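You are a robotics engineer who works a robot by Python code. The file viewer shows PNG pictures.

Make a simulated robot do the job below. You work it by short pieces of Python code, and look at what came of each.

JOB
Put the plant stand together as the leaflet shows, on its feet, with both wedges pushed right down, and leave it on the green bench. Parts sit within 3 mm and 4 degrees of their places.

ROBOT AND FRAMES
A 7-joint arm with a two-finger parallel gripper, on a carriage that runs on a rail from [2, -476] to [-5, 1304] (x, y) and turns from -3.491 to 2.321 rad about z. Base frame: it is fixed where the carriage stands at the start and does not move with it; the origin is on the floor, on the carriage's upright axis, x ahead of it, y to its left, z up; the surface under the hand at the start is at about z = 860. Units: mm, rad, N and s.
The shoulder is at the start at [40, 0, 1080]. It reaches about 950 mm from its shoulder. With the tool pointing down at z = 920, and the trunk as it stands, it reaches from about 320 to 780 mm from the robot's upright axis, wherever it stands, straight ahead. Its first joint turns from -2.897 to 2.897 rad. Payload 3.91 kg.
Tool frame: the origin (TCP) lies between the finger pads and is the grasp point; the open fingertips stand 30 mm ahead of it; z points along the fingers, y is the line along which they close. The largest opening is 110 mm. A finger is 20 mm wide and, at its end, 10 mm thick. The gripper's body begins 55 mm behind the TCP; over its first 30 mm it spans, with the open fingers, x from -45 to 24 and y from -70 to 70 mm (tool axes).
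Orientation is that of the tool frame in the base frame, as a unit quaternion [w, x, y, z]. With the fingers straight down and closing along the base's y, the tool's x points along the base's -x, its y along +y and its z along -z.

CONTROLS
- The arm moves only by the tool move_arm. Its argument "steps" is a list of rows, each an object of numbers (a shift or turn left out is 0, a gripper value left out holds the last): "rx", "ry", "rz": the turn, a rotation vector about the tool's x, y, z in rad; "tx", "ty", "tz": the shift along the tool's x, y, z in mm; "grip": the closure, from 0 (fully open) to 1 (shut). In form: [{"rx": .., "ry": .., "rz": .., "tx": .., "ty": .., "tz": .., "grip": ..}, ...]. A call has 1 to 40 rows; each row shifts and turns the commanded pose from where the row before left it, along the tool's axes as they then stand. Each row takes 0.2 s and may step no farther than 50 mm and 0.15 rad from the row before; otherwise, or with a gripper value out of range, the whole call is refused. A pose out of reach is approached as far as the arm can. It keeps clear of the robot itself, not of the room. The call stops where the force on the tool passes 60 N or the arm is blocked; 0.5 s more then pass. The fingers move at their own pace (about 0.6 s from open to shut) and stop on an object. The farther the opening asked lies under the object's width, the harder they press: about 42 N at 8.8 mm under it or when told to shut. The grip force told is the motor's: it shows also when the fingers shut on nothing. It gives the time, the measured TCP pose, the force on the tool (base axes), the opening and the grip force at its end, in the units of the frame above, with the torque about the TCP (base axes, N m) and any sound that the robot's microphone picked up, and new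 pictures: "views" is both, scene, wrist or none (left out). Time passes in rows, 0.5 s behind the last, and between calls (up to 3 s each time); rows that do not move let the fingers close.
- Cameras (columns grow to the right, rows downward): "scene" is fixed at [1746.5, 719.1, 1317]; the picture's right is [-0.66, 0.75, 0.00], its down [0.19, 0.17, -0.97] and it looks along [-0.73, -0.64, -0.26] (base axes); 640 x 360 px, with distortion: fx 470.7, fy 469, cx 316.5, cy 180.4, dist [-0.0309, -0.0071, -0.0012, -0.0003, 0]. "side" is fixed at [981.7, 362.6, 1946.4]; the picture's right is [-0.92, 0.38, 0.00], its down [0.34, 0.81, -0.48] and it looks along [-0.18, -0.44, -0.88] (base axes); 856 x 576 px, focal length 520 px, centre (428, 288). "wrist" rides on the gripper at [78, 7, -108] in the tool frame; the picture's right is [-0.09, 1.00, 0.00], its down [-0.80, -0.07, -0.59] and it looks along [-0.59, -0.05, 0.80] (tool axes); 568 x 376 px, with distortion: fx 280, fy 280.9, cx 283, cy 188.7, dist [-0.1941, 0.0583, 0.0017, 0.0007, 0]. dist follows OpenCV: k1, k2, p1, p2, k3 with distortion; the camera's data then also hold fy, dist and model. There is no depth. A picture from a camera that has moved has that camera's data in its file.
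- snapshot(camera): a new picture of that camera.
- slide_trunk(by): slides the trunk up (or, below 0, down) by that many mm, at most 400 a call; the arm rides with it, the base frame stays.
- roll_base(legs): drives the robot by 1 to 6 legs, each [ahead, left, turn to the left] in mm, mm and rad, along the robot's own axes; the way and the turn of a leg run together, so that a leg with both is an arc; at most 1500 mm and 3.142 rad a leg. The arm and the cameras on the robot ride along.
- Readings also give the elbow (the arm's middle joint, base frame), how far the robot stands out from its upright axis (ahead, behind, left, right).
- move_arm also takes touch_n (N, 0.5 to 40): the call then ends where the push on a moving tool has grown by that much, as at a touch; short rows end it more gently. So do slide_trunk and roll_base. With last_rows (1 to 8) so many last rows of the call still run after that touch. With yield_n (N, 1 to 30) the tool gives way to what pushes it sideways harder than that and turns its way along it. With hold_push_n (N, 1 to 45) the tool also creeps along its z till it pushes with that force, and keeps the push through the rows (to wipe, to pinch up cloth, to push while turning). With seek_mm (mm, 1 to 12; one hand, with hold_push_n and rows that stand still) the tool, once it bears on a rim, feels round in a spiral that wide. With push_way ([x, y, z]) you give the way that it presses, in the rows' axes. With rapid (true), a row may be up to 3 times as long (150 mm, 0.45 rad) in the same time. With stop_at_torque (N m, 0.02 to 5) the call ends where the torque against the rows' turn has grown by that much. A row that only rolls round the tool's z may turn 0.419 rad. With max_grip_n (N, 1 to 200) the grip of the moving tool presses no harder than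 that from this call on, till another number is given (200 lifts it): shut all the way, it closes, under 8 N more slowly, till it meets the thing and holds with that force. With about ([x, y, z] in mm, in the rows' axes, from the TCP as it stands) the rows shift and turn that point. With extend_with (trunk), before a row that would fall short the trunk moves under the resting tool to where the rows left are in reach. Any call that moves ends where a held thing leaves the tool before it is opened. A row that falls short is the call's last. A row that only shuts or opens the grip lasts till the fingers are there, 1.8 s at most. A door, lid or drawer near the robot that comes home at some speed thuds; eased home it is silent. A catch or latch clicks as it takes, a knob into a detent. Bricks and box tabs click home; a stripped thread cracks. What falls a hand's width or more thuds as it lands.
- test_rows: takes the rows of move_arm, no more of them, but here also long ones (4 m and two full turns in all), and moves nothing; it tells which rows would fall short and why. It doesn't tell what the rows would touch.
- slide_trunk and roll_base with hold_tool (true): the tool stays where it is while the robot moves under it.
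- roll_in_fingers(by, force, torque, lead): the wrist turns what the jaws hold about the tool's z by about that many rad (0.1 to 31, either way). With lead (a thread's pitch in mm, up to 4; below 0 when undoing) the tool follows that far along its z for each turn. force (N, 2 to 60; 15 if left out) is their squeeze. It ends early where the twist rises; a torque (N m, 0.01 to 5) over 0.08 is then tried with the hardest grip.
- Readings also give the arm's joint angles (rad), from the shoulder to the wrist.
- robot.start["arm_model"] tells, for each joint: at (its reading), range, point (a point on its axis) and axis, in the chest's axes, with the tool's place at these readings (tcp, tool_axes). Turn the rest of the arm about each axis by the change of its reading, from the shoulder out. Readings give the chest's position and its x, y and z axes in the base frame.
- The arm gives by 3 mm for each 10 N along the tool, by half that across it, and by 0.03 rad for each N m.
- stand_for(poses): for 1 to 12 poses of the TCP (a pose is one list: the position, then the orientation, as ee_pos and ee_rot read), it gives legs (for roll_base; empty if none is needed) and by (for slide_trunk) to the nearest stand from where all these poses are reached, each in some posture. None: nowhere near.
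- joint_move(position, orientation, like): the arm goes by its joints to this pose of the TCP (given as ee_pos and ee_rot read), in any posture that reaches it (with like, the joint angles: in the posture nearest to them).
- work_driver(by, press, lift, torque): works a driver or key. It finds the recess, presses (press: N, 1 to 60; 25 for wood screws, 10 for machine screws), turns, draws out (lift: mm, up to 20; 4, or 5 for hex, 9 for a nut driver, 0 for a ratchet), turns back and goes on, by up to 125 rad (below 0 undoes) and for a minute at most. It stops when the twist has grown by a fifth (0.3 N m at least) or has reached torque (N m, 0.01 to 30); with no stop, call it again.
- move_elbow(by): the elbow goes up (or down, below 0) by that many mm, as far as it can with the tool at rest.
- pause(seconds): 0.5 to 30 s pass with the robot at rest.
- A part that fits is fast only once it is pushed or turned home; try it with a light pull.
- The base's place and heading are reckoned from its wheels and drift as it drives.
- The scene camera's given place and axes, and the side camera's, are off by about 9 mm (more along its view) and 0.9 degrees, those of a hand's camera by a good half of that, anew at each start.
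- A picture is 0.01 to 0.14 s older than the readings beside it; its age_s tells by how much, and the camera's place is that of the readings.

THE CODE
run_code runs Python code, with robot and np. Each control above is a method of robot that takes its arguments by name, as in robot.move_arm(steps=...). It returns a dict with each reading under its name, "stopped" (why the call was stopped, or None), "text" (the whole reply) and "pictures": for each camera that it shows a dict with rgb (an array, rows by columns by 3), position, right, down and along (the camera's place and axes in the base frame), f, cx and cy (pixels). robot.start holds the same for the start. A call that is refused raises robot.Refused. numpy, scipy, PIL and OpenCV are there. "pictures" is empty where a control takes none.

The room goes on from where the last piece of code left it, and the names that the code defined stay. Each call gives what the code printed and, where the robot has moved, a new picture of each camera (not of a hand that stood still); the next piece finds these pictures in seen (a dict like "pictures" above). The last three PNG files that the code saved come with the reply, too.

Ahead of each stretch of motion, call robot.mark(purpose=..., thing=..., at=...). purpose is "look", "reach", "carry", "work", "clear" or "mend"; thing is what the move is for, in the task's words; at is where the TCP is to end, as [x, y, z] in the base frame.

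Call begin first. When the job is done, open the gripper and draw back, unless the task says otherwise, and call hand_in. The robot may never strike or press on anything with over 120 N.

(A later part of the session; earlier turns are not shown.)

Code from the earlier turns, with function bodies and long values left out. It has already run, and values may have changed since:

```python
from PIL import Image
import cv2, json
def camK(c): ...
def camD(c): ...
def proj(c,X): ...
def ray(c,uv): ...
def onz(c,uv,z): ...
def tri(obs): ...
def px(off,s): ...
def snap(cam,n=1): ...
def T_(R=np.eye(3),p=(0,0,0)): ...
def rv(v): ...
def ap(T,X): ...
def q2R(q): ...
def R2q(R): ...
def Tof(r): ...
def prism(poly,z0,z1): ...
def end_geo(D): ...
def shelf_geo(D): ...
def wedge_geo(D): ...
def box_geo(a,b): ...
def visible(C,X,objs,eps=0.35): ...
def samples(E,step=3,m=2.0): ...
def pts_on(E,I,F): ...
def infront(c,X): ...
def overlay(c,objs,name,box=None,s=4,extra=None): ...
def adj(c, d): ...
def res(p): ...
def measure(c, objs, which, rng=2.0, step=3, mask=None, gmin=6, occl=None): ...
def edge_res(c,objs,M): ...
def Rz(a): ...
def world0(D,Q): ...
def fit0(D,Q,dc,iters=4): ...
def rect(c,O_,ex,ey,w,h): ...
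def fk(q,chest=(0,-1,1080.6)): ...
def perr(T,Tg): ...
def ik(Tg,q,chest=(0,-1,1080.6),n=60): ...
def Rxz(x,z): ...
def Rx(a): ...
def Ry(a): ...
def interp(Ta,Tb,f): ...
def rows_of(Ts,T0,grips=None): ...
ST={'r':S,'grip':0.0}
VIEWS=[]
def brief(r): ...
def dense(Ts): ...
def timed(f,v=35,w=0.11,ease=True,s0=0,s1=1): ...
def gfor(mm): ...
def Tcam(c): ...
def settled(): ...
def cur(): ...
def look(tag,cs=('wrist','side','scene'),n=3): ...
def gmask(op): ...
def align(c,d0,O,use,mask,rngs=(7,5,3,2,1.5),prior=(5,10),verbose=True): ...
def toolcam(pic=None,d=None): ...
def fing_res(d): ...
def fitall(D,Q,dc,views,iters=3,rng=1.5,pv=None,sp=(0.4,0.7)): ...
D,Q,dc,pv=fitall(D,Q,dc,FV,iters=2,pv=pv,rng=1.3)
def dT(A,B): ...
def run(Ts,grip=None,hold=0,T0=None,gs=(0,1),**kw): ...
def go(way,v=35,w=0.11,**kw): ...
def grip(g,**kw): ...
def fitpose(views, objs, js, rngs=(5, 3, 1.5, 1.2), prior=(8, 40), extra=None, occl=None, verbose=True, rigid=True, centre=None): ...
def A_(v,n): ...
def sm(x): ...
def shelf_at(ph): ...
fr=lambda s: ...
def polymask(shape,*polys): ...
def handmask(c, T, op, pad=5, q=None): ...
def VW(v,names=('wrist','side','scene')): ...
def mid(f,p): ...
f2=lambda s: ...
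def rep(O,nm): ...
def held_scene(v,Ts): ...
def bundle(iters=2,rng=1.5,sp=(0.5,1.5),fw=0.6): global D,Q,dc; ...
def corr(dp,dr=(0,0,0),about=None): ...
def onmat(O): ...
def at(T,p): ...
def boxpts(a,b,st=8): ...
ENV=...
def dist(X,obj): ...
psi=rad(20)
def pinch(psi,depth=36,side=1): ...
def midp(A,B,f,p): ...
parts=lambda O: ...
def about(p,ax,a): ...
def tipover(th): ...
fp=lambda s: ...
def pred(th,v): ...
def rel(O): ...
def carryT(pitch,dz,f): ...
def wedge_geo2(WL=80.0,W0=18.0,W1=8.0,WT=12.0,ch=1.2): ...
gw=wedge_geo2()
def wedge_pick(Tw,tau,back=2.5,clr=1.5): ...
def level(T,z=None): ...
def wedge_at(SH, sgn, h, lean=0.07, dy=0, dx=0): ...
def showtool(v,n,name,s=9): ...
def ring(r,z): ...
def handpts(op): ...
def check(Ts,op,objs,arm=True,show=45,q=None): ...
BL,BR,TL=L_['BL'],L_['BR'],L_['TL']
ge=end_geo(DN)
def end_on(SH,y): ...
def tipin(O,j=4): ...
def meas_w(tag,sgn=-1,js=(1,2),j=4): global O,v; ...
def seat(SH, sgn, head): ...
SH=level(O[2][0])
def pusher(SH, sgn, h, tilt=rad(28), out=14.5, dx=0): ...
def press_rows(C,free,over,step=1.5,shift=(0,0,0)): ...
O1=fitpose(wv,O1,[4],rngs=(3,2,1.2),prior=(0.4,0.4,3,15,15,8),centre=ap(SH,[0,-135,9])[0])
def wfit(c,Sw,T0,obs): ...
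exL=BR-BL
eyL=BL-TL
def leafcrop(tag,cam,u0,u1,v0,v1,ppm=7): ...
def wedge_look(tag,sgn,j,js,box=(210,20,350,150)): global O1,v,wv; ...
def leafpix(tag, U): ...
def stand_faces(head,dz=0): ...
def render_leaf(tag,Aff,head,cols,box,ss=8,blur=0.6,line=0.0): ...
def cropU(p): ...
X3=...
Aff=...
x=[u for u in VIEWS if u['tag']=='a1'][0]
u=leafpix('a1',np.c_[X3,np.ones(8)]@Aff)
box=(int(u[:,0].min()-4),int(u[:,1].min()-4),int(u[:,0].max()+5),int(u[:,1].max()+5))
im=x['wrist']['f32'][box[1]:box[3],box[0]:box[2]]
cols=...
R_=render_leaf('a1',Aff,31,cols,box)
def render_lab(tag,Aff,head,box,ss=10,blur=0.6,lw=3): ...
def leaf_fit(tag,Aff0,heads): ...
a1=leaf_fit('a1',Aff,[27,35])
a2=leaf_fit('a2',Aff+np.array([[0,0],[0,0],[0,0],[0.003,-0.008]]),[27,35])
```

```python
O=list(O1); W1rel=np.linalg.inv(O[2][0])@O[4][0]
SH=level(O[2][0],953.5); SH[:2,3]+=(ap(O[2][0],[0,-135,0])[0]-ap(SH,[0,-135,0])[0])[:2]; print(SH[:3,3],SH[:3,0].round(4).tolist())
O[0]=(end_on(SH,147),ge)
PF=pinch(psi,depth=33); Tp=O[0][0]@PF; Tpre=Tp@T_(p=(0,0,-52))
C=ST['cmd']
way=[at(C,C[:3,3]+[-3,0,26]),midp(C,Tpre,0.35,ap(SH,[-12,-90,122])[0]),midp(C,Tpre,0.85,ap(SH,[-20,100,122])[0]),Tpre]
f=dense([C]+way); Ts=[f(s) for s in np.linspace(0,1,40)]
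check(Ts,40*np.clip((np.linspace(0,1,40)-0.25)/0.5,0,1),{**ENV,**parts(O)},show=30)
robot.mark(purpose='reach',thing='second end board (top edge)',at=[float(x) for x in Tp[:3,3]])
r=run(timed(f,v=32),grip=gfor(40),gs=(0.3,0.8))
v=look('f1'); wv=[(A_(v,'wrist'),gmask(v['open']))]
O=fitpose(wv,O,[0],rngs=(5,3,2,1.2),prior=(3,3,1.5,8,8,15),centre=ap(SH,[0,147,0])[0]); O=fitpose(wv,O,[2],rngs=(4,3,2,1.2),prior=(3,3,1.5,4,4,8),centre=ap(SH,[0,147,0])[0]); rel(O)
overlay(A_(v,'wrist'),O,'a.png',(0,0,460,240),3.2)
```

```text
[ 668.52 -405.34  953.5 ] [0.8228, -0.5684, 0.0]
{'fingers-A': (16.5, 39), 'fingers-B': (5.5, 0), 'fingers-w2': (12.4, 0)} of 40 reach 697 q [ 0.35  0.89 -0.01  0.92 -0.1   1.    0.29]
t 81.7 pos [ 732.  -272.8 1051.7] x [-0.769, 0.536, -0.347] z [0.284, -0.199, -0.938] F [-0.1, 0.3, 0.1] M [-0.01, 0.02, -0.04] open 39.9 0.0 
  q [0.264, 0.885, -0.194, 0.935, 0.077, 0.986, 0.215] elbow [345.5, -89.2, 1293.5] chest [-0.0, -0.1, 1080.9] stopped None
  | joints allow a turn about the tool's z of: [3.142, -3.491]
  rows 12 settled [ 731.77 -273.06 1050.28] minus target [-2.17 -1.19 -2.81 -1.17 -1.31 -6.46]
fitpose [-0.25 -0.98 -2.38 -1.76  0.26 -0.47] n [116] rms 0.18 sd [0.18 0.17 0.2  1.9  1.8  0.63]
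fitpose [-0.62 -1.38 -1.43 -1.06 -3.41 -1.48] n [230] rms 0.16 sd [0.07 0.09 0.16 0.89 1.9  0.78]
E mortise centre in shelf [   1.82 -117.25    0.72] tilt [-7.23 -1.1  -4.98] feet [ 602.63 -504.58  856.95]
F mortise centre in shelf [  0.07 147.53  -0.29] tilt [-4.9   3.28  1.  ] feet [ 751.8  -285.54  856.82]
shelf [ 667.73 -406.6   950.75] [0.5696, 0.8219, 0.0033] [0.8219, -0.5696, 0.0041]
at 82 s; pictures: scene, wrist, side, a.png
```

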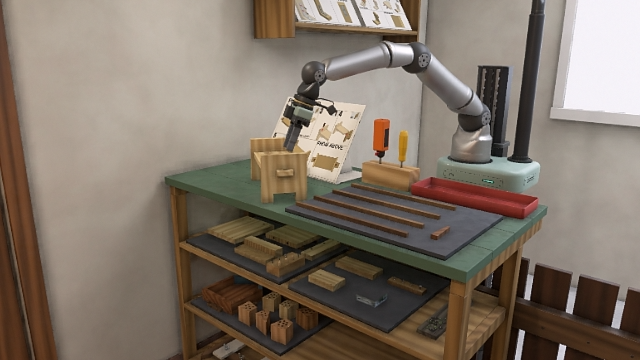

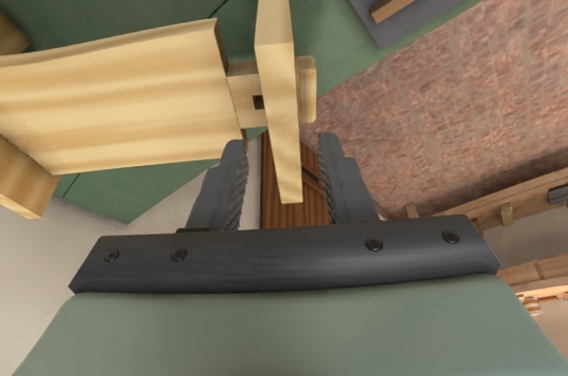

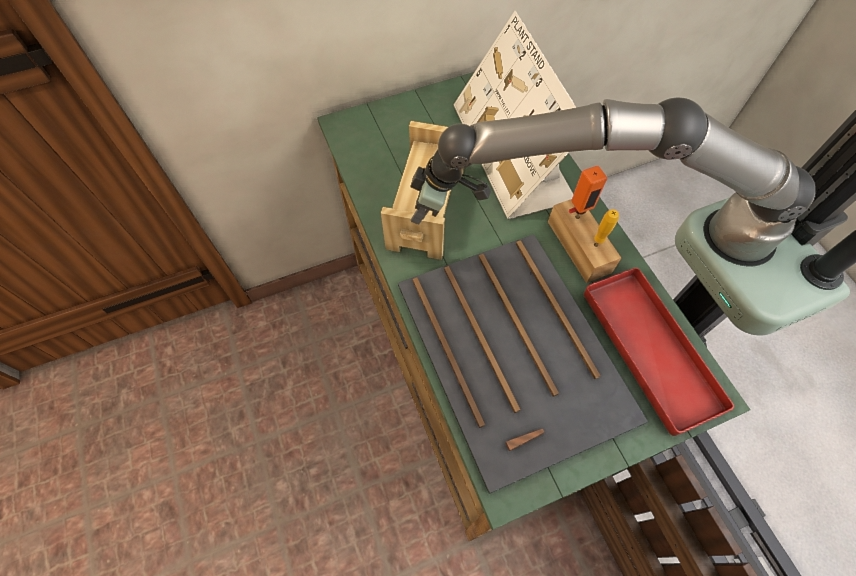

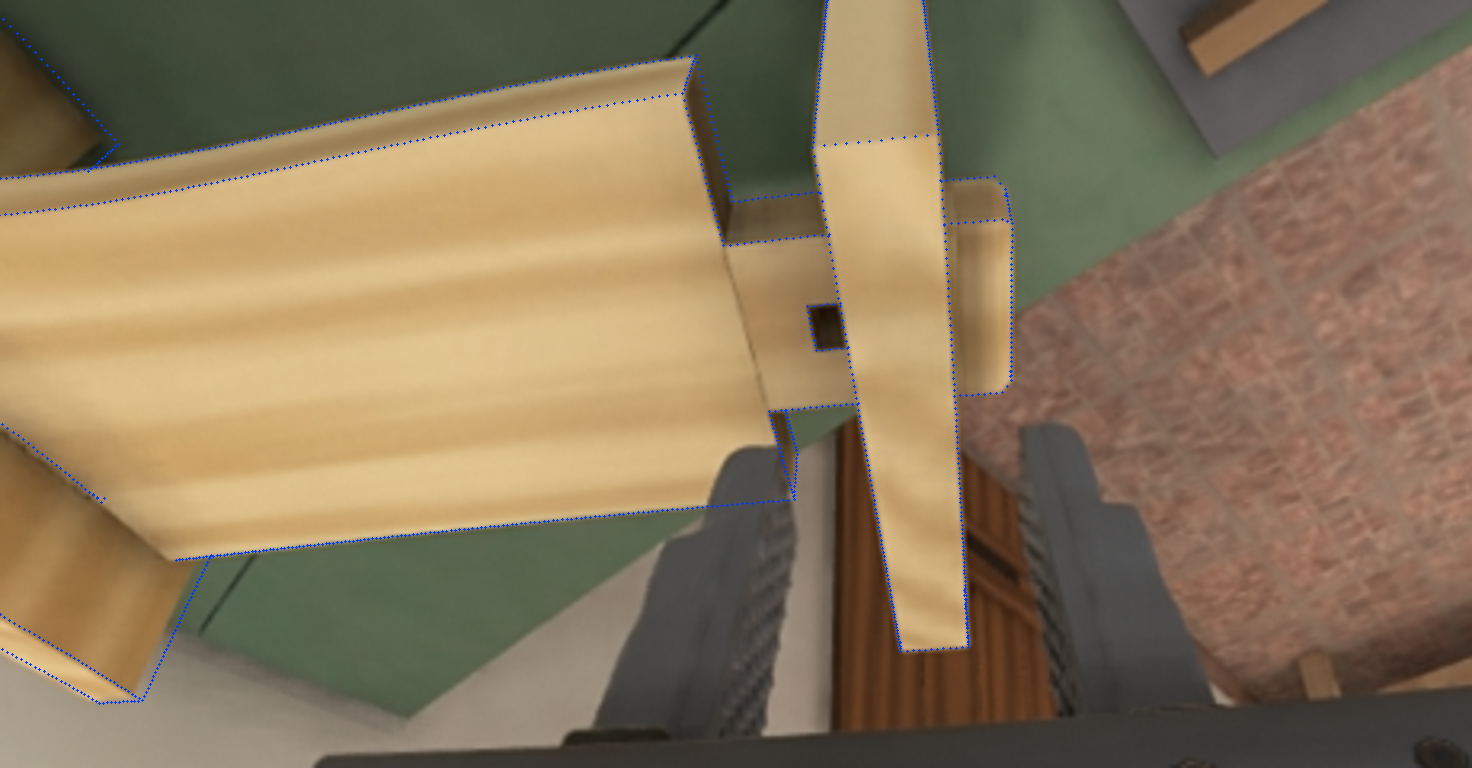

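```python
Tt=level(O[2][0])@np.linalg.inv(O[2][0])@O[0][0]@PF
dp=(O[0][0]@PF)[:3,3]-v['T'][:3,3]; Tp2=at(Tp,ST['cmd'][:3,3]+dp); print(Tp2[:3,3]-Tp[:3,3])
Tp2=at(Rz(0.001)@Tp2[:3,:3]@np.eye(3) if False else Tp2,(Tp2[:3,3]+Tp[:3,3])/2)
r=go([Tp2],v=20,grip=gfor(32))
r=grip(1.0)
v=look('f2',cs=('wrist',)); wv=[(A_(v,'wrist'),gmask(v['open']))]
O=fitpose(wv,O,[0,2],rngs=(5,3,2,1.2),prior=(3,3,3,6,6,10),centre=ap(SH,[0,147,0])[0]); O=fitpose(wv,O,[0],rngs=(3,2,1.2),prior=(2,2,1,15,15,15),centre=ap(SH,[0,147,0])[0]); O=fitpose(wv,O,[2],rngs=(2,1.2),prior=(2,2,1,4,4,8),centre=ap(SH,[0,147,0])[0]); rel(O)
print('tool y in shelf',(O[2][0][:3,:3].T@v['T'][:3,1]).round(4).tolist())
```

```text
[1.93 0.3  0.42]
t 83.0 pos [ 748.3 -282.4 1004.7] x [-0.769, 0.536, -0.347] z [0.284, -0.199, -0.938] F [-0.5, -0.5, -0.3] M [-0.03, -0.04, 0.01] open 31.9 0.0 
  q [0.278, 0.99, -0.187, 0.867, 0.084, 0.949, 0.216] elbow [363.4, -102.4, 1258.1] chest [-0.1, -0.1, 1080.9] stopped None
  | joints allow a turn about the tool's z of: [2.967, -3.491]
  rows 4 settled [ 747.6  -281.77 1003.06] minus target [-1.94  0.05 -1.39 -0.45 -1.56 -4.88]
t 83.5 pos [ 748.2 -282.3 1004.8] x [-0.77, 0.535, -0.346] z [0.285, -0.197, -0.938] F [-0.8, -0.6, 0.2] M [-0.03, -0.05, 0.06] open 17.6 41.7 
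  q [0.278, 0.99, -0.187, 0.867, 0.084, 0.949, 0.216] elbow [363.4, -102.4, 1258.1] chest [-0.2, -0.1, 1080.9] stopped None
  | mean force: [-0.24, 0.16, 0.16]
  | joints allow a turn about the tool's z of: [2.967, -3.491]
fitpose [-0.54  0.59  0.7  -0.23  8.23 -2.32] n [232] rms 0.27 sd [0.05 0.07 0.1  0.6  1.01 0.52]
fitpose [ 0.01  0.31 -0.08  2.5  -1.3   1.65] n [50] rms 0.19 sd [0.2  0.26 0.44 3.88 3.86 3.15]
fitpose [-0.1   0.01  0.09  1.06 -6.02  3.56] n [187] rms 0.23 sd [0.05 0.08 0.11 0.7  1.81 0.87]
E mortise centre in shelf [   2.36 -117.37   -0.23] tilt [-6.65 -3.39 -6.22] feet [ 602.63 -504.58  856.95]
F mortise centre in shelf [ -0.02 147.84  -0.46] tilt [-6.4   7.98 -0.9 ] feet [ 750.6  -284.43  857.44]
shelf [ 667.24 -406.11  951.63] [0.5686, 0.8226, 0.0027] [0.8226, -0.5686, 0.0018]
tool y in shelf [0.0044, 1.0, -0.002]
at 84 s; pictures: scene, wrist, side
```

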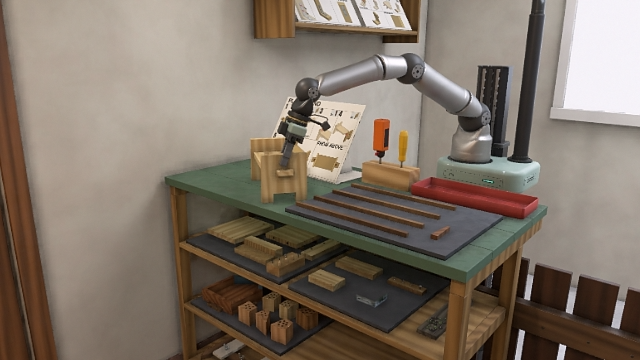

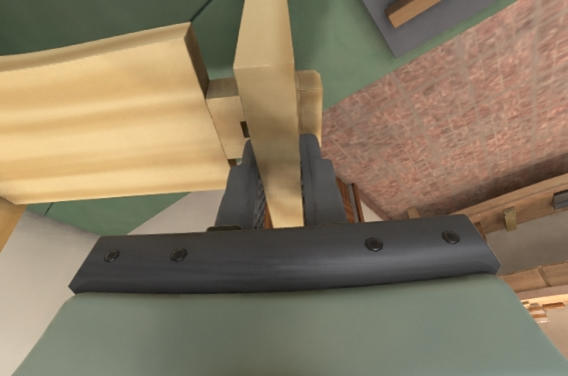

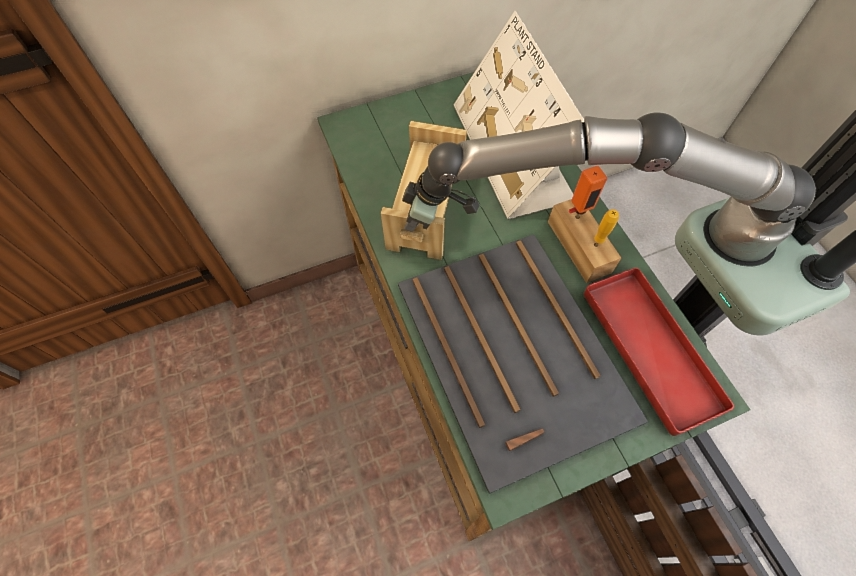

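```python
robot.mark(purpose='work',thing='second end board (slide home)',at=[731,-307,1004])
C=ST['cmd']; Sb=O[2][0].copy(); ay=level(Sb)[:3,1]; GFt=np.linalg.inv(v['T'])@O[0][0]
r=run([T_(p=-ay*d+[0,0,z])@C for d,z in((1.5,1.0),(5,1.2),(9,1.2),(13,1.2),(17,1.2),(21,1.2),(25,1.0),(28,0.6),(30,0.2),(31.5,0))],touch_n=8,hold=1)
v=look('f3'); wv=[(A_(v,'wrist'),gmask(v['open']))]
O[0]=(v['T']@GFt,ge)
O=fitpose(wv,O,[2],rngs=(7,5,3,2,1.2),prior=(3,4,2,4,4,8),centre=ap(SH,[0,119,0])[0]); rel(O); print('shelf moved',np.linalg.inv(Sb)[:3,:3]@(O[2][0][:3,3]-Sb[:3,3]))
overlay(A_(v,'wrist'),O,'a.png',(130,0,400,230),5)
```

```text
t 86.1 pos [ 731.  -307.4 1004.1] x [-0.769, 0.537, -0.346] z [0.286, -0.195, -0.938] F [1.5, 1.8, -0.7] M [0.15, -0.04, -0.03] open 17.6 41.8 
  q [0.323, 0.96, -0.176, 0.923, 0.094, 0.918, 0.166] elbow [351.7, -110.6, 1267.2] chest [-0.0, 0.0, 1080.9] stopped None
  | joints allow a turn about the tool's z of: [3.142, -3.491]
  rows 11 settled [ 730.17 -306.93 1004.07] minus target [-1.46  0.81 -0.37  1.8  -3.54 -7.49]
fitpose [-0.66 -0.99  0.42 -2.74 -2.67 -0.88] n [183] rms 0.22 sd [0.13 0.05 0.16 1.08 1.82 0.88]
E mortise centre in shelf [   2.54 -116.18   -0.83] tilt [-5.92  0.37 -5.34] feet [ 602.63 -504.58  856.95]
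F mortise centre in shelf [ -0.02 118.58  -0.01] tilt [-2.85 11.69 -2.83] feet [ 733.46 -309.28  858.22]
shelf [ 666.49 -407.04  952.13] [0.5693, 0.8221, 0.002] [0.8221, -0.5693, 0.0055]
shelf moved [-0.08 -1.19  0.51]
at 86 s; pictures: scene, wrist, side, a.png
```

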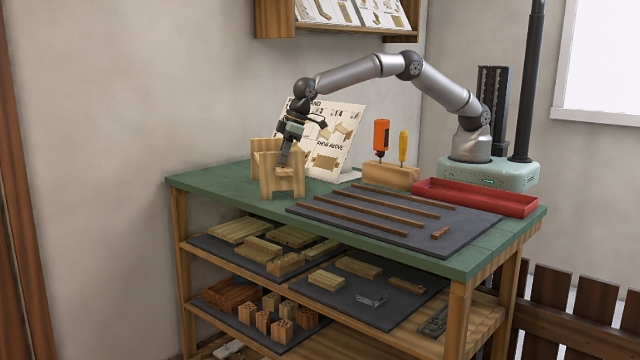

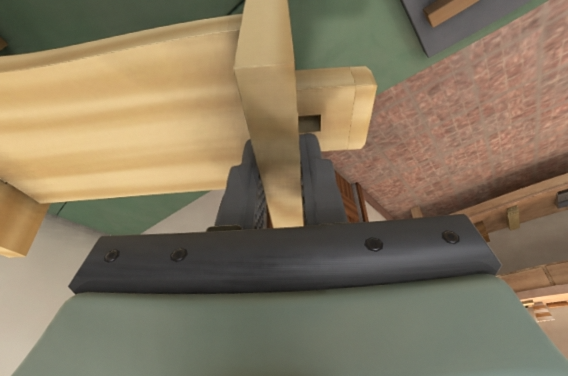

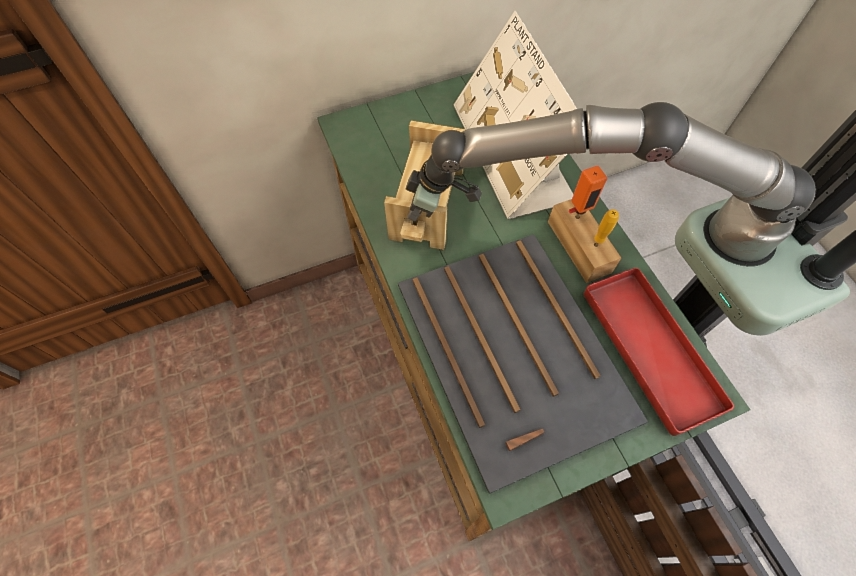

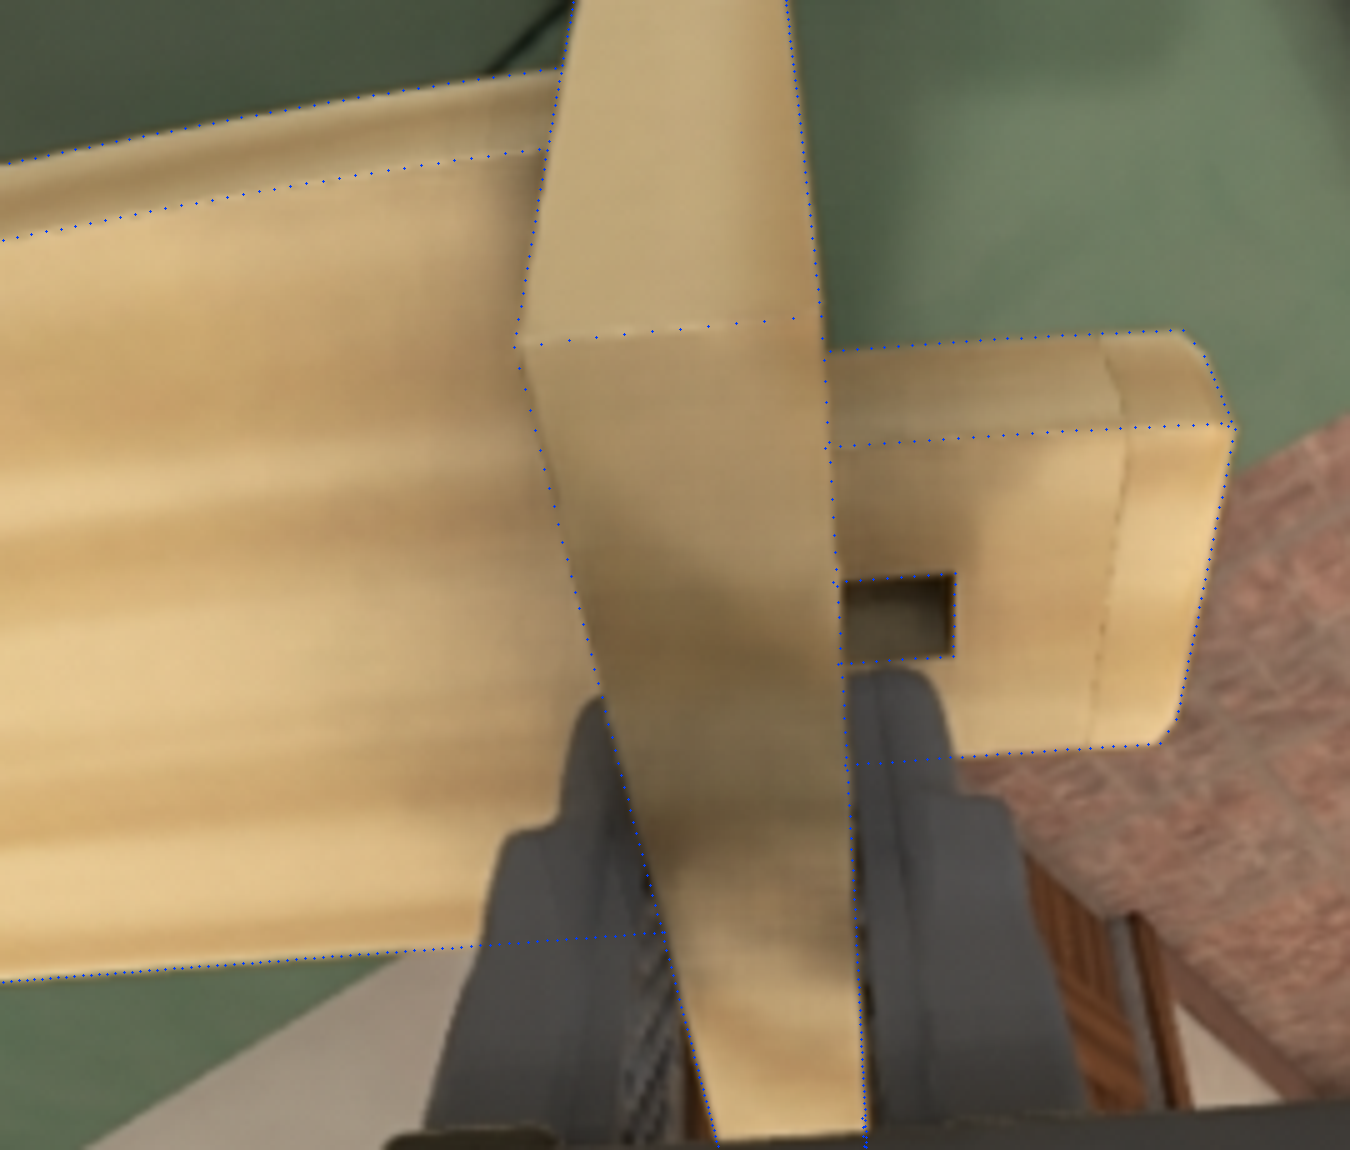

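```python
robot.mark(purpose='clear',thing='second end board',at=[717,-297,1052])
r=grip(gfor(34))
v=look('f4'); wv=[(A_(v,'wrist'),gmask(v['open']))]
O=fitpose(wv,O,[0,2],rngs=(4,3,2,1.2),prior=(3,3,2,4,4,8),centre=ap(SH,[0,119,0])[0]); O=fitpose(wv,O,[0],rngs=(3,2,1.2),prior=(1,2,1,15,10,15),centre=ap(SH,[0,119,0])[0]); O=fitpose(wv,O,[2],rngs=(2,1.2),prior=(2,2,1,4,4,8),centre=ap(SH,[0,119,0])[0]); 
O[1]=(end_on(O[2][0],-118.9),ge); O[4]=(O[2][0]@W1rel,gw); rel(O)
def wedge_pick0(Tw,front=17.0,clr=1.5):
    hd=Tw[:3,3].copy(); a=Tw[:3,0].copy(); a[2]=0; a/=np.linalg.norm(a); R=Rxz(a,[0,0,-1]); p=hd+a*(front-10); p[2]=Q['zm']+clr+30; return T_(R,p)
O[3]=(T_(Rz(np.pi+0.004),(748.8,222.5,Q['zm']+6)),gw)
Tk=wedge_pick0(O[3][0]); Tpre=T_(p=(-10,0,42))@Tk
C=ST['cmd']
way=[C@T_(p=(0,0,-50)),midp(C,Tpre,0.2,(715,-220,1062)),midp(C,Tpre,0.65,(715,20,1020)),midp(C,Tpre,0.95,(724,180,968)),Tpre]
f=dense([C]+way); check([f(s) for s in np.linspace(0,1,40)]+[Tk],34,{**ENV,**parts(O)},show=40)
tr=robot.test_rows(steps=rows_of(timed(f,v=42)+[Tk],C))['text']; print(tr)
if tr.startswith('every'):
    robot.mark(purpose='reach',thing='second wedge',at=[float(x) for x in Tk[:3,3]])
    r=run(timed(f,v=42,w=0.1))
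    v=look('x1'); 
    O=fitpose(VW(v,('wrist',)),O,[3],rngs=(5,3,2,1.2),prior=(3,3,1,1,1,30)); print(O[3][0][:3,3],O[3][0][:3,0].round(4).tolist())
    overlay(A_(v,'wrist'),O,'a.png',(220,0,360,200),5)
```

```text
t 86.7 pos [ 729.5 -308.  1003.7] x [-0.77, 0.538, -0.342] z [0.278, -0.199, -0.94] F [0.3, 0.0, 0.3] M [-0.01, 0.01, 0.0] open 33.6 0.1 
  q [0.321, 0.962, -0.18, 0.922, 0.089, 0.923, 0.168] elbow [352.5, -113.7, 1267.5] chest [-0.1, -0.1, 1080.9] stopped None
  | mean force: [0.65, 0.65, 0.09]
  | joints allow a turn about the tool's z of: [3.142, -3.491]
fitpose [ 0.63 -0.59 -0.72 -0.89  0.62  1.13] n [258] rms 0.26 sd [0.05 0.04 0.07 0.5  1.17 0.38]
fitpose [-0.05  0.23 -0.17  3.23  0.58  0.98] n [80] rms 0.24 sd [0.18 0.15 0.27 2.81 3.35 0.77]
fitpose [-0.11 -0.04  0.13  0.71  0.16  0.2 ] n [176] rms 0.24 sd [0.13 0.05 0.18 1.12 1.86 0.89]
E mortise centre in shelf [  -0.   -118.9    -0.16] tilt [ 0. -0.  0.] feet [ 600.05 -505.77  857.15]
F mortise centre in shelf [ -0.13 118.84  -0.32] tilt [-1.02 13.47 -2.05] feet [ 733.93 -309.42  857.33]
shelf [ 667.14 -407.77  951.62] [0.5682, 0.8229, 0.0014] [0.8229, -0.5682, 0.005]
{'fingers-mat': (1.8, 40), 'fingers-bench': (11.8, 40), 'fingers-battens': (30.5, 40), 'fingers-A': (5.6, 2), 'fingers-shelf': (12.1, 0), 'fingers-w1': (8.2, 40), 'body-A': (39.9, 0)} of 41 reach 737 q [-0.31  1.3   0.01  0.48 -0.01  1.36  0.3 ]
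every row is in reach
t 90.4 pos [731.4 222.6 942.3] x [-1.0, -0.004, 0.004] z [-0.004, -0.006, -1.0] F [0.4, -0.4, 0.8] M [0.0, 0.0, 0.0] open 33.6 0.1 
  q [-0.312, 1.189, -0.003, 0.595, -0.002, 1.361, 0.307] elbow [387.2, 114.6, 1188.3] chest [-0.1, -0.2, 1080.9] stopped None
  | joints allow a turn about the tool's z of: [2.793, -3.491]
  rows 16 settled [731.27 221.09 941.48] minus target [-0.53 -1.38 -3.28 -6.06  5.96 -2.17]
fitpose [-0.3  -0.26 -0.02 -0.01 -0.    0.44] n [28] rms 0.12 sd [0.56 0.14 0.98 1.   1.   2.18]
[748.5  222.24 877.25] [-1.0, -0.0044, -0.0]
at 90 s; pictures: scene, wrist, side, a.png
```

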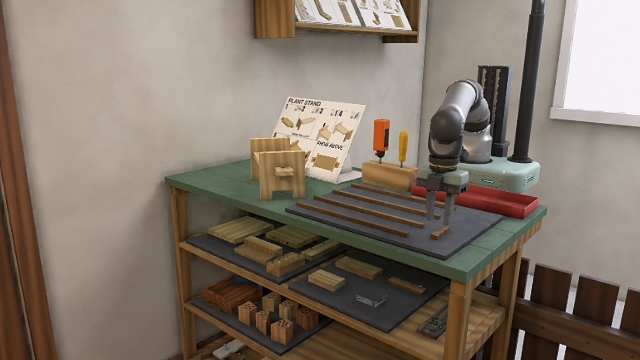

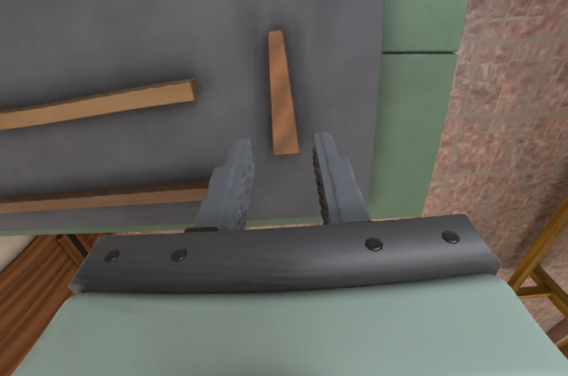

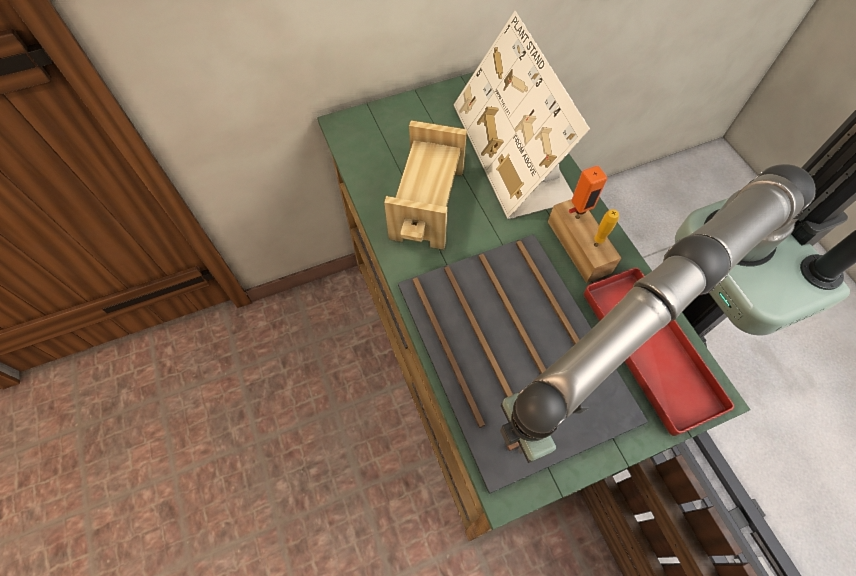

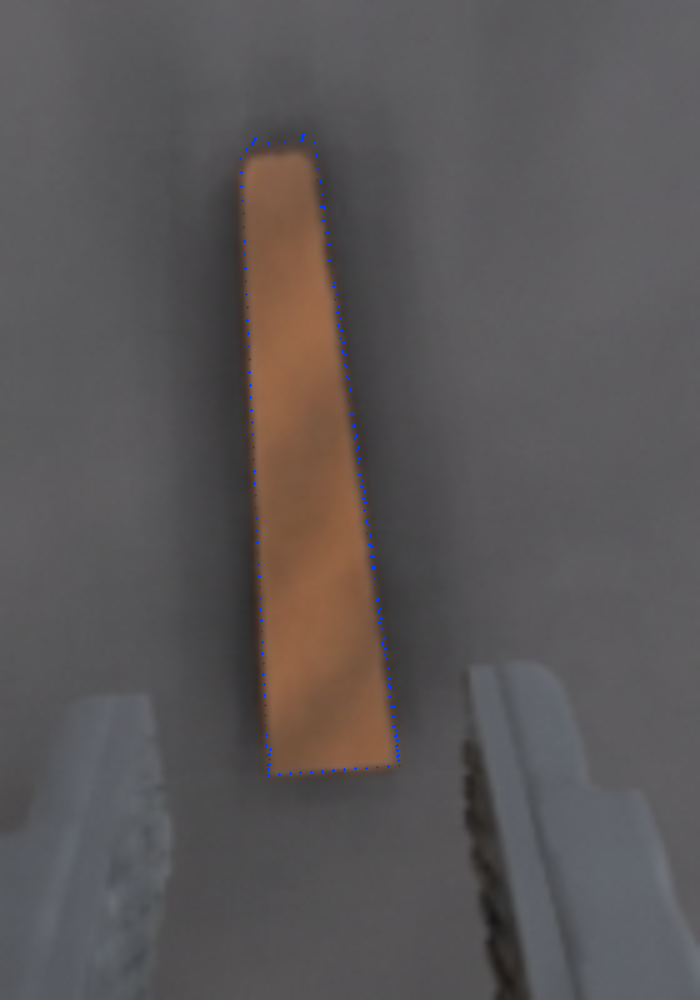

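```python
Tk=T_(p=(0.3,0.6,2.0))@wedge_pick0(O[3][0])
r=go([Tk],v=16,grip=gfor(28),hold=2)
v=look('x2',cs=('wrist',))
O=fitpose(VW(v,('wrist',)),O,[3],rngs=(4,2,1.2),prior=(3,3,1.5,1,1,30)); Gk=np.linalg.inv(v['T'])@O[3][0]; print(O[3][0][:3,3],Gk[:3,3],Gk[:3,:3].round(3).tolist(),'tip z',ap(v['T'],[0,0,30]))
overlay(A_(v,'wrist'),O,'a.png',(220,0,360,200),5)
```

```text
t 91.9 pos [741.7 221.4 904.1] x [-1.0, -0.004, 0.0] z [0.0, -0.002, -1.0] F [0.5, 0.0, -0.7] M [-0.05, 0.02, -0.01] open 27.6 0.0 
  q [-0.307, 1.29, -0.002, 0.503, 0.0, 1.351, 0.302] elbow [397.8, 115.1, 1150.7] chest [-0.1, -0.1, 1080.9] stopped None
  | mean force: [0.13, -0.23, 0.07]
  | joints allow a turn about the tool's z of: [2.793, -3.491]
  rows 6 settled [739.8  221.63 902.75] minus target [-2.   -1.18 -2.01 -2.03  2.06 -1.21]
fitpose [-0.94  0.43 -0.16 -0.   -0.    2.29] n [29] rms 0.11 sd [0.94 0.19 1.44 1.   1.   1.72]
[747.56 222.67 877.09] [-7.82  1.07 25.65] [[1.0, -0.003, 0.002], [-0.003, -1.0, -0.002], [0.002, 0.002, -1.0]] tip z [[739.74 221.57 872.75]]
at 92 s; pictures: scene, wrist, side, a.png
```

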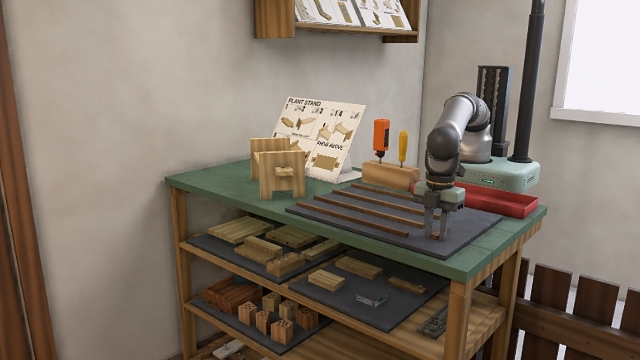

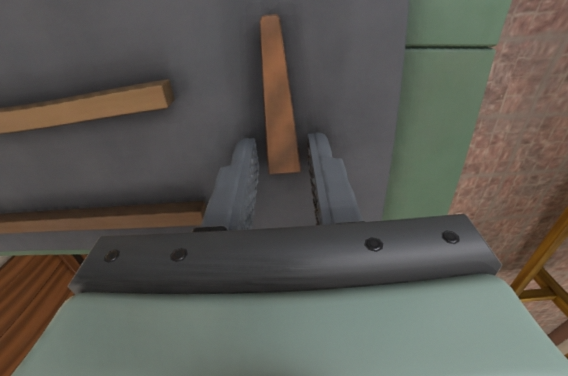

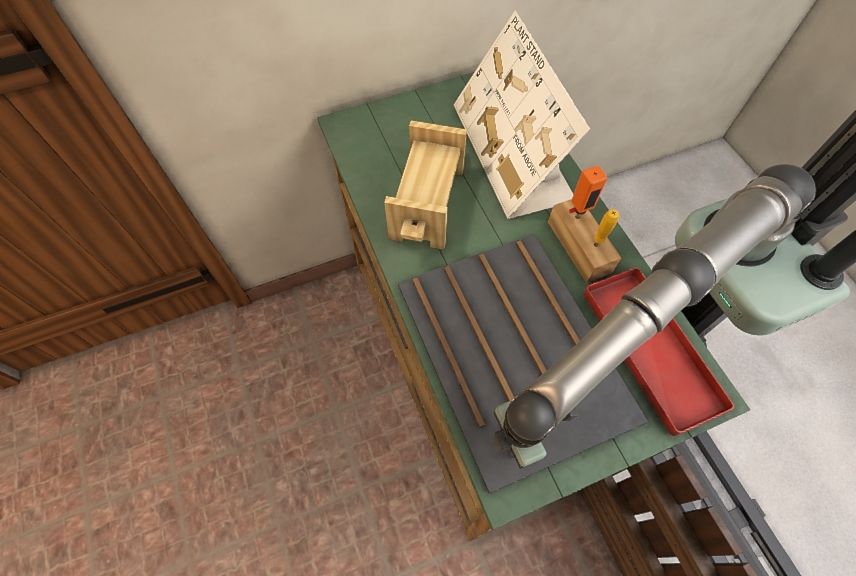

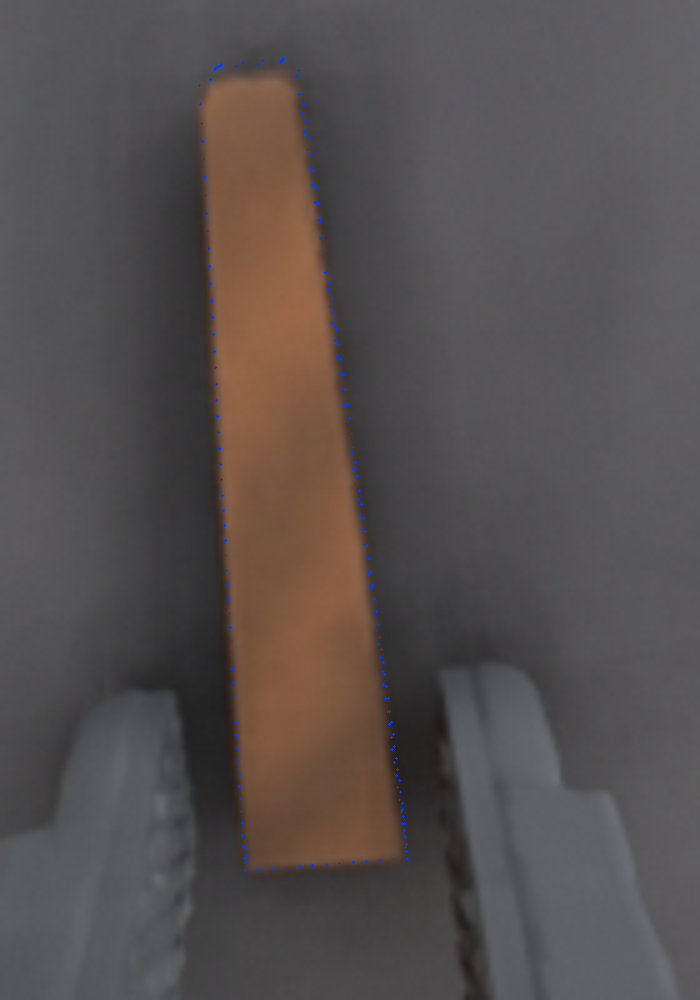

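```python
import inspect
r=grip(1.0)
v=look('w2grip')
print(v['open'])
wv=[(A_(v,'wrist'),gmask(v['open']))]
O2=fitpose(wv,O,[3],rngs=(5,3,2,1.2),prior=(3,3,1,10,10,40))
Gk=np.linalg.inv(v['T'])@O2[3][0]; print(np.round(Gk,3))
overlay(A_(v,'wrist'),O2,'a.png',(180,0,380,220),4)
```

```text
t 92.5 pos [741.7 221.4 904. ] x [-1.0, -0.004, 0.0] z [0.0, -0.002, -1.0] F [0.4, -0.4, -0.3] M [0.02, 0.0, 0.04] open 16.4 42.4 
  q [-0.307, 1.29, -0.002, 0.503, 0.0, 1.351, 0.302] elbow [397.8, 115.1, 1150.7] chest [-0.2, -0.1, 1080.9] stopped None
  | mean force: [-0.06, 0.0, -0.16]
  | joints allow a turn about the tool's z of: [2.793, -3.491]
16.4
fitpose [ 0.17 -0.77  0.02 -0.12 -0.03 -4.52] n [20] rms 0.1 sd [ 0.67  0.19  0.98  9.97 10.    2.78]
[[ 1.    0.    0.   -7.98]
 [ 0.   -1.   -0.    0.33]
 [ 0.    0.   -1.   25.63]
 [ 0.    0.    0.    1.  ]]
at 93 s; pictures: scene, wrist, side, a.png
```

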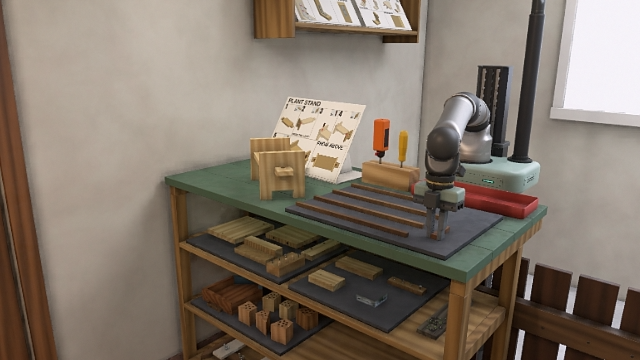

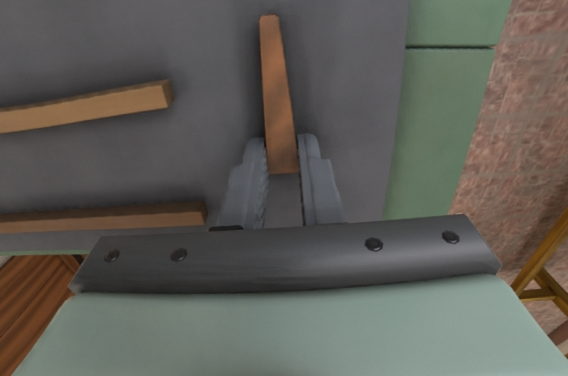

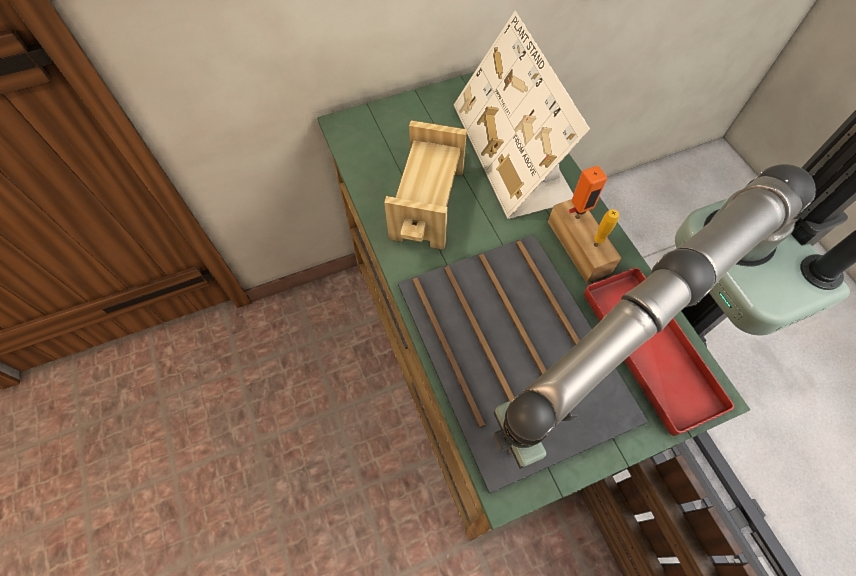

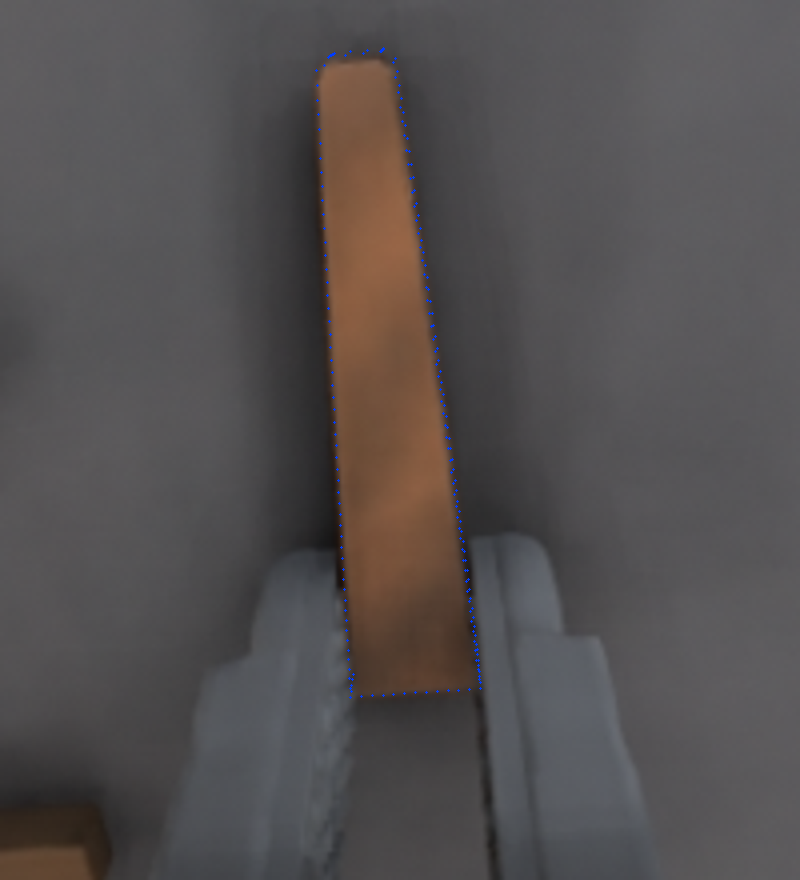

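```python
O[3]=O2[3]
Gi=np.linalg.inv(Gk)
print(ENV.keys()); print(D)
SH=level(O[2][0],953.0)
T0=ST['cmd']
for h,dy in((72,3),(30,3),(8,1),(3,0),(-14,0)):
    T=wedge_at(SH,+1,h,dy=dy)@Gi; print(h,T[:3,3],T[:3,0],T[:3,2])
for k,vv in ENV.items(): print(k,vv if not isinstance(vv,tuple) else [np.round(x,1).tolist() if isinstance(x,np.ndarray) else type(x) for x in vv])
```

```text
dict_keys(['leaflet', 'block', 'drv1', 'drv2', 'tray', 'mat', 'bench', 'battens'])
{'W': np.float64(139.71080834021814), 'H': np.float64(149.84050774245873), 't': np.float64(17.316812917775877), 'nw': np.float64(70.03308495647819), 'nh': np.float64(27.853269066326565), 'mw': np.float64(50.55128817435568), 'mh': np.float64(18.422534013992045), 'mu': np.float64(94.13727922282533), 'SW': np.float64(119.44433729664028), 'SL': np.float64(219.639210243832), 'st': np.float64(17.36248307542252), 'tw': np.float64(50.002377135122245), 'tl': np.float64(61.82541822117655), 'tt': np.float64(17.831063306765163), 'hw': np.float64(13.190086695478904), 'h0': np.float64(15.264329770647343), 'h1': np.float64(32.192532915649295), 'cl': 3, 'cw': np.float64(2.30662526037484), 'ct': np.float64(1.6617300270246824), 'wl': np.float64(80.18569364089416), 'w0': np.float64(18.055110229495444), 'w1': np.float64(7.920811854490718), 'wt': np.float64(11.51936829027955)}
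72 [ 727.15 -275.72 1105.92] [-0.04 -0.06 -1.  ] [ 0.82 -0.57 -0.  ]
30 [ 727.15 -275.72 1063.92] [-0.04 -0.06 -1.  ] [ 0.82 -0.57 -0.  ]
8 [ 726.02 -277.37 1041.92] [-0.04 -0.06 -1.  ] [ 0.82 -0.57 -0.  ]
3 [ 725.45 -278.19 1036.92] [-0.04 -0.06 -1.  ] [ 0.82 -0.57 -0.  ]
-14 [ 725.45 -278.19 1019.92] [-0.04 -0.06 -1.  ] [ 0.82 -0.57 -0.  ]
leaflet [[[0.1, -0.5, 0.9, 461.1], [1.0, 0.0, -0.1, -709.8], [0.0, 0.9, 0.5, 859.6], [0.0, 0.0, 0.0, 1.0]], <class 'tuple'>]
block [[[1.0, 0.0, 0.0, 0.0], [0.0, 1.0, 0.0, 0.0], [0.0, 0.0, 1.0, 0.0], [0.0, 0.0, 0.0, 1.0]], <class 'tuple'>]
drv1 [[[1.0, 0.0, 0.0, 0.0], [0.0, 1.0, 0.0, 0.0], [0.0, 0.0, 1.0, 0.0], [0.0, 0.0, 0.0, 1.0]], <class 'tuple'>]
drv2 [[[1.0, 0.0, 0.0, 0.0], [0.0, 1.0, 0.0, 0.0], [0.0, 0.0, 1.0, 0.0], [0.0, 0.0, 0.0, 1.0]], <class 'tuple'>]
tray [[[1.0, 0.0, 0.0, 0.0], [0.0, 1.0, 0.0, 0.0], [0.0, 0.0, 1.0, 0.0], [0.0, 0.0, 0.0, 1.0]], <class 'tuple'>]
mat [[[1.0, 0.0, 0.0, 0.0], [0.0, 1.0, 0.0, 0.0], [0.0, 0.0, 1.0, 0.0], [0.0, 0.0, 0.0, 1.0]], <class 'tuple'>]
bench [[[1.0, 0.0, 0.0, 0.0], [0.0, 1.0, 0.0, 0.0], [0.0, 0.0, 1.0, 0.0], [0.0, 0.0, 0.0, 1.0]], <class 'tuple'>]
battens [[[1.0, 0.0, 0.0, 0.0], [0.0, 1.0, 0.0, 0.0], [0.0, 0.0, 1.0, 0.0], [0.0, 0.0, 0.0, 1.0]], <class 'tuple'>]
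at 93 s; pictures: none, as the robot has not moved
```

```python
Te=wedge_at(SH,+1,10,dy=2)@Gi
Tb=wedge_at(SH,+1,34,dy=40)@Gi
T0=ST['cmd']
way=[at(T0,T0[:3,3]+[0,-2,35]),midp(T0,Tb,0.25,[742,150,1010]),midp(T0,Tb,0.65,[745,-50,1075]),midp(T0,Tb,0.97,Tb[:3,3]+[15,45,10]),Tb,Te]
Ts=timed(dense([T0]+way),38,0.12)
print(len(Ts))
P={n:o for n,o in parts(O).items() if n!='w1'}
q=check(Ts,16.4,{**ENV,**P},show=70)
# wedge clearance
wp=np.array([[x,y,z] for x in np.linspace(0,80,9) for y in(-9,9) for z in(-6,6)],float)
for m,ob in {**ENV,**P}.items():
    d=[dist(ap(T@Gk,wp),ob) for T in Ts]; 
    if min(d)<40: print(m,np.round(d,0))
Tin=[wedge_at(SH,+1,h)@Gi for h in (3,-5,-10,-14)]
check(Tin,16.4,{**ENV,**P},show=50,q=q)
print(robot.test_rows(steps=rows_of(Ts+Tin,T0,None))['text'])
```

```text
19
{'fingers-mat': (17.1, 0), 'fingers-bench': (27.1, 0), 'fingers-battens': (41.7, 0), 'fingers-A': (27.1, 18), 'body-A': (16.5, 18), 'body-shelf': (64.2, 18), 'cam-mat': (69.4, 18), 'cam-battens': (57.7, 18), 'cam-A': (54.5, 18), 'cam-shelf': (67.7, 18)} of 19 reach 738 q [-0.14  0.92 -0.62  1.71  0.41 -0.84  0.15]
mat [ 15.  45.  63.  72.  79.  88.  98. 109. 117. 123. 126. 126. 127. 129. 131. 133. 130. 125. 123.]
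bench [ 25.  55.  73.  82.  89.  98. 108. 119. 127. 133. 136. 136. 137. 139. 141. 143. 134. 119. 110.]
A [476. 472. 454. 435. 413. 386. 353. 317. 281. 243. 206. 174. 149. 127. 103.  72.  37.  11.   0.]
shelf [469. 464. 443. 422. 400. 373. 341. 308. 273. 236. 197. 162. 131. 102.  75.  54.  35.  19.  11.]
{'fingers-A': (3.1, 3), 'fingers-shelf': (47.3, 3), 'body-A': (11.0, 3), 'body-shelf': (42.1, 3), 'cam-mat': (45.4, 3), 'cam-battens': (34.3, 3)} of 4 reach 545 q [ 0.21  0.86 -0.13  1.7   0.38 -0.99 -0.18]
every row is in reach
at 93 s; pictures: scene, wrist, side
```

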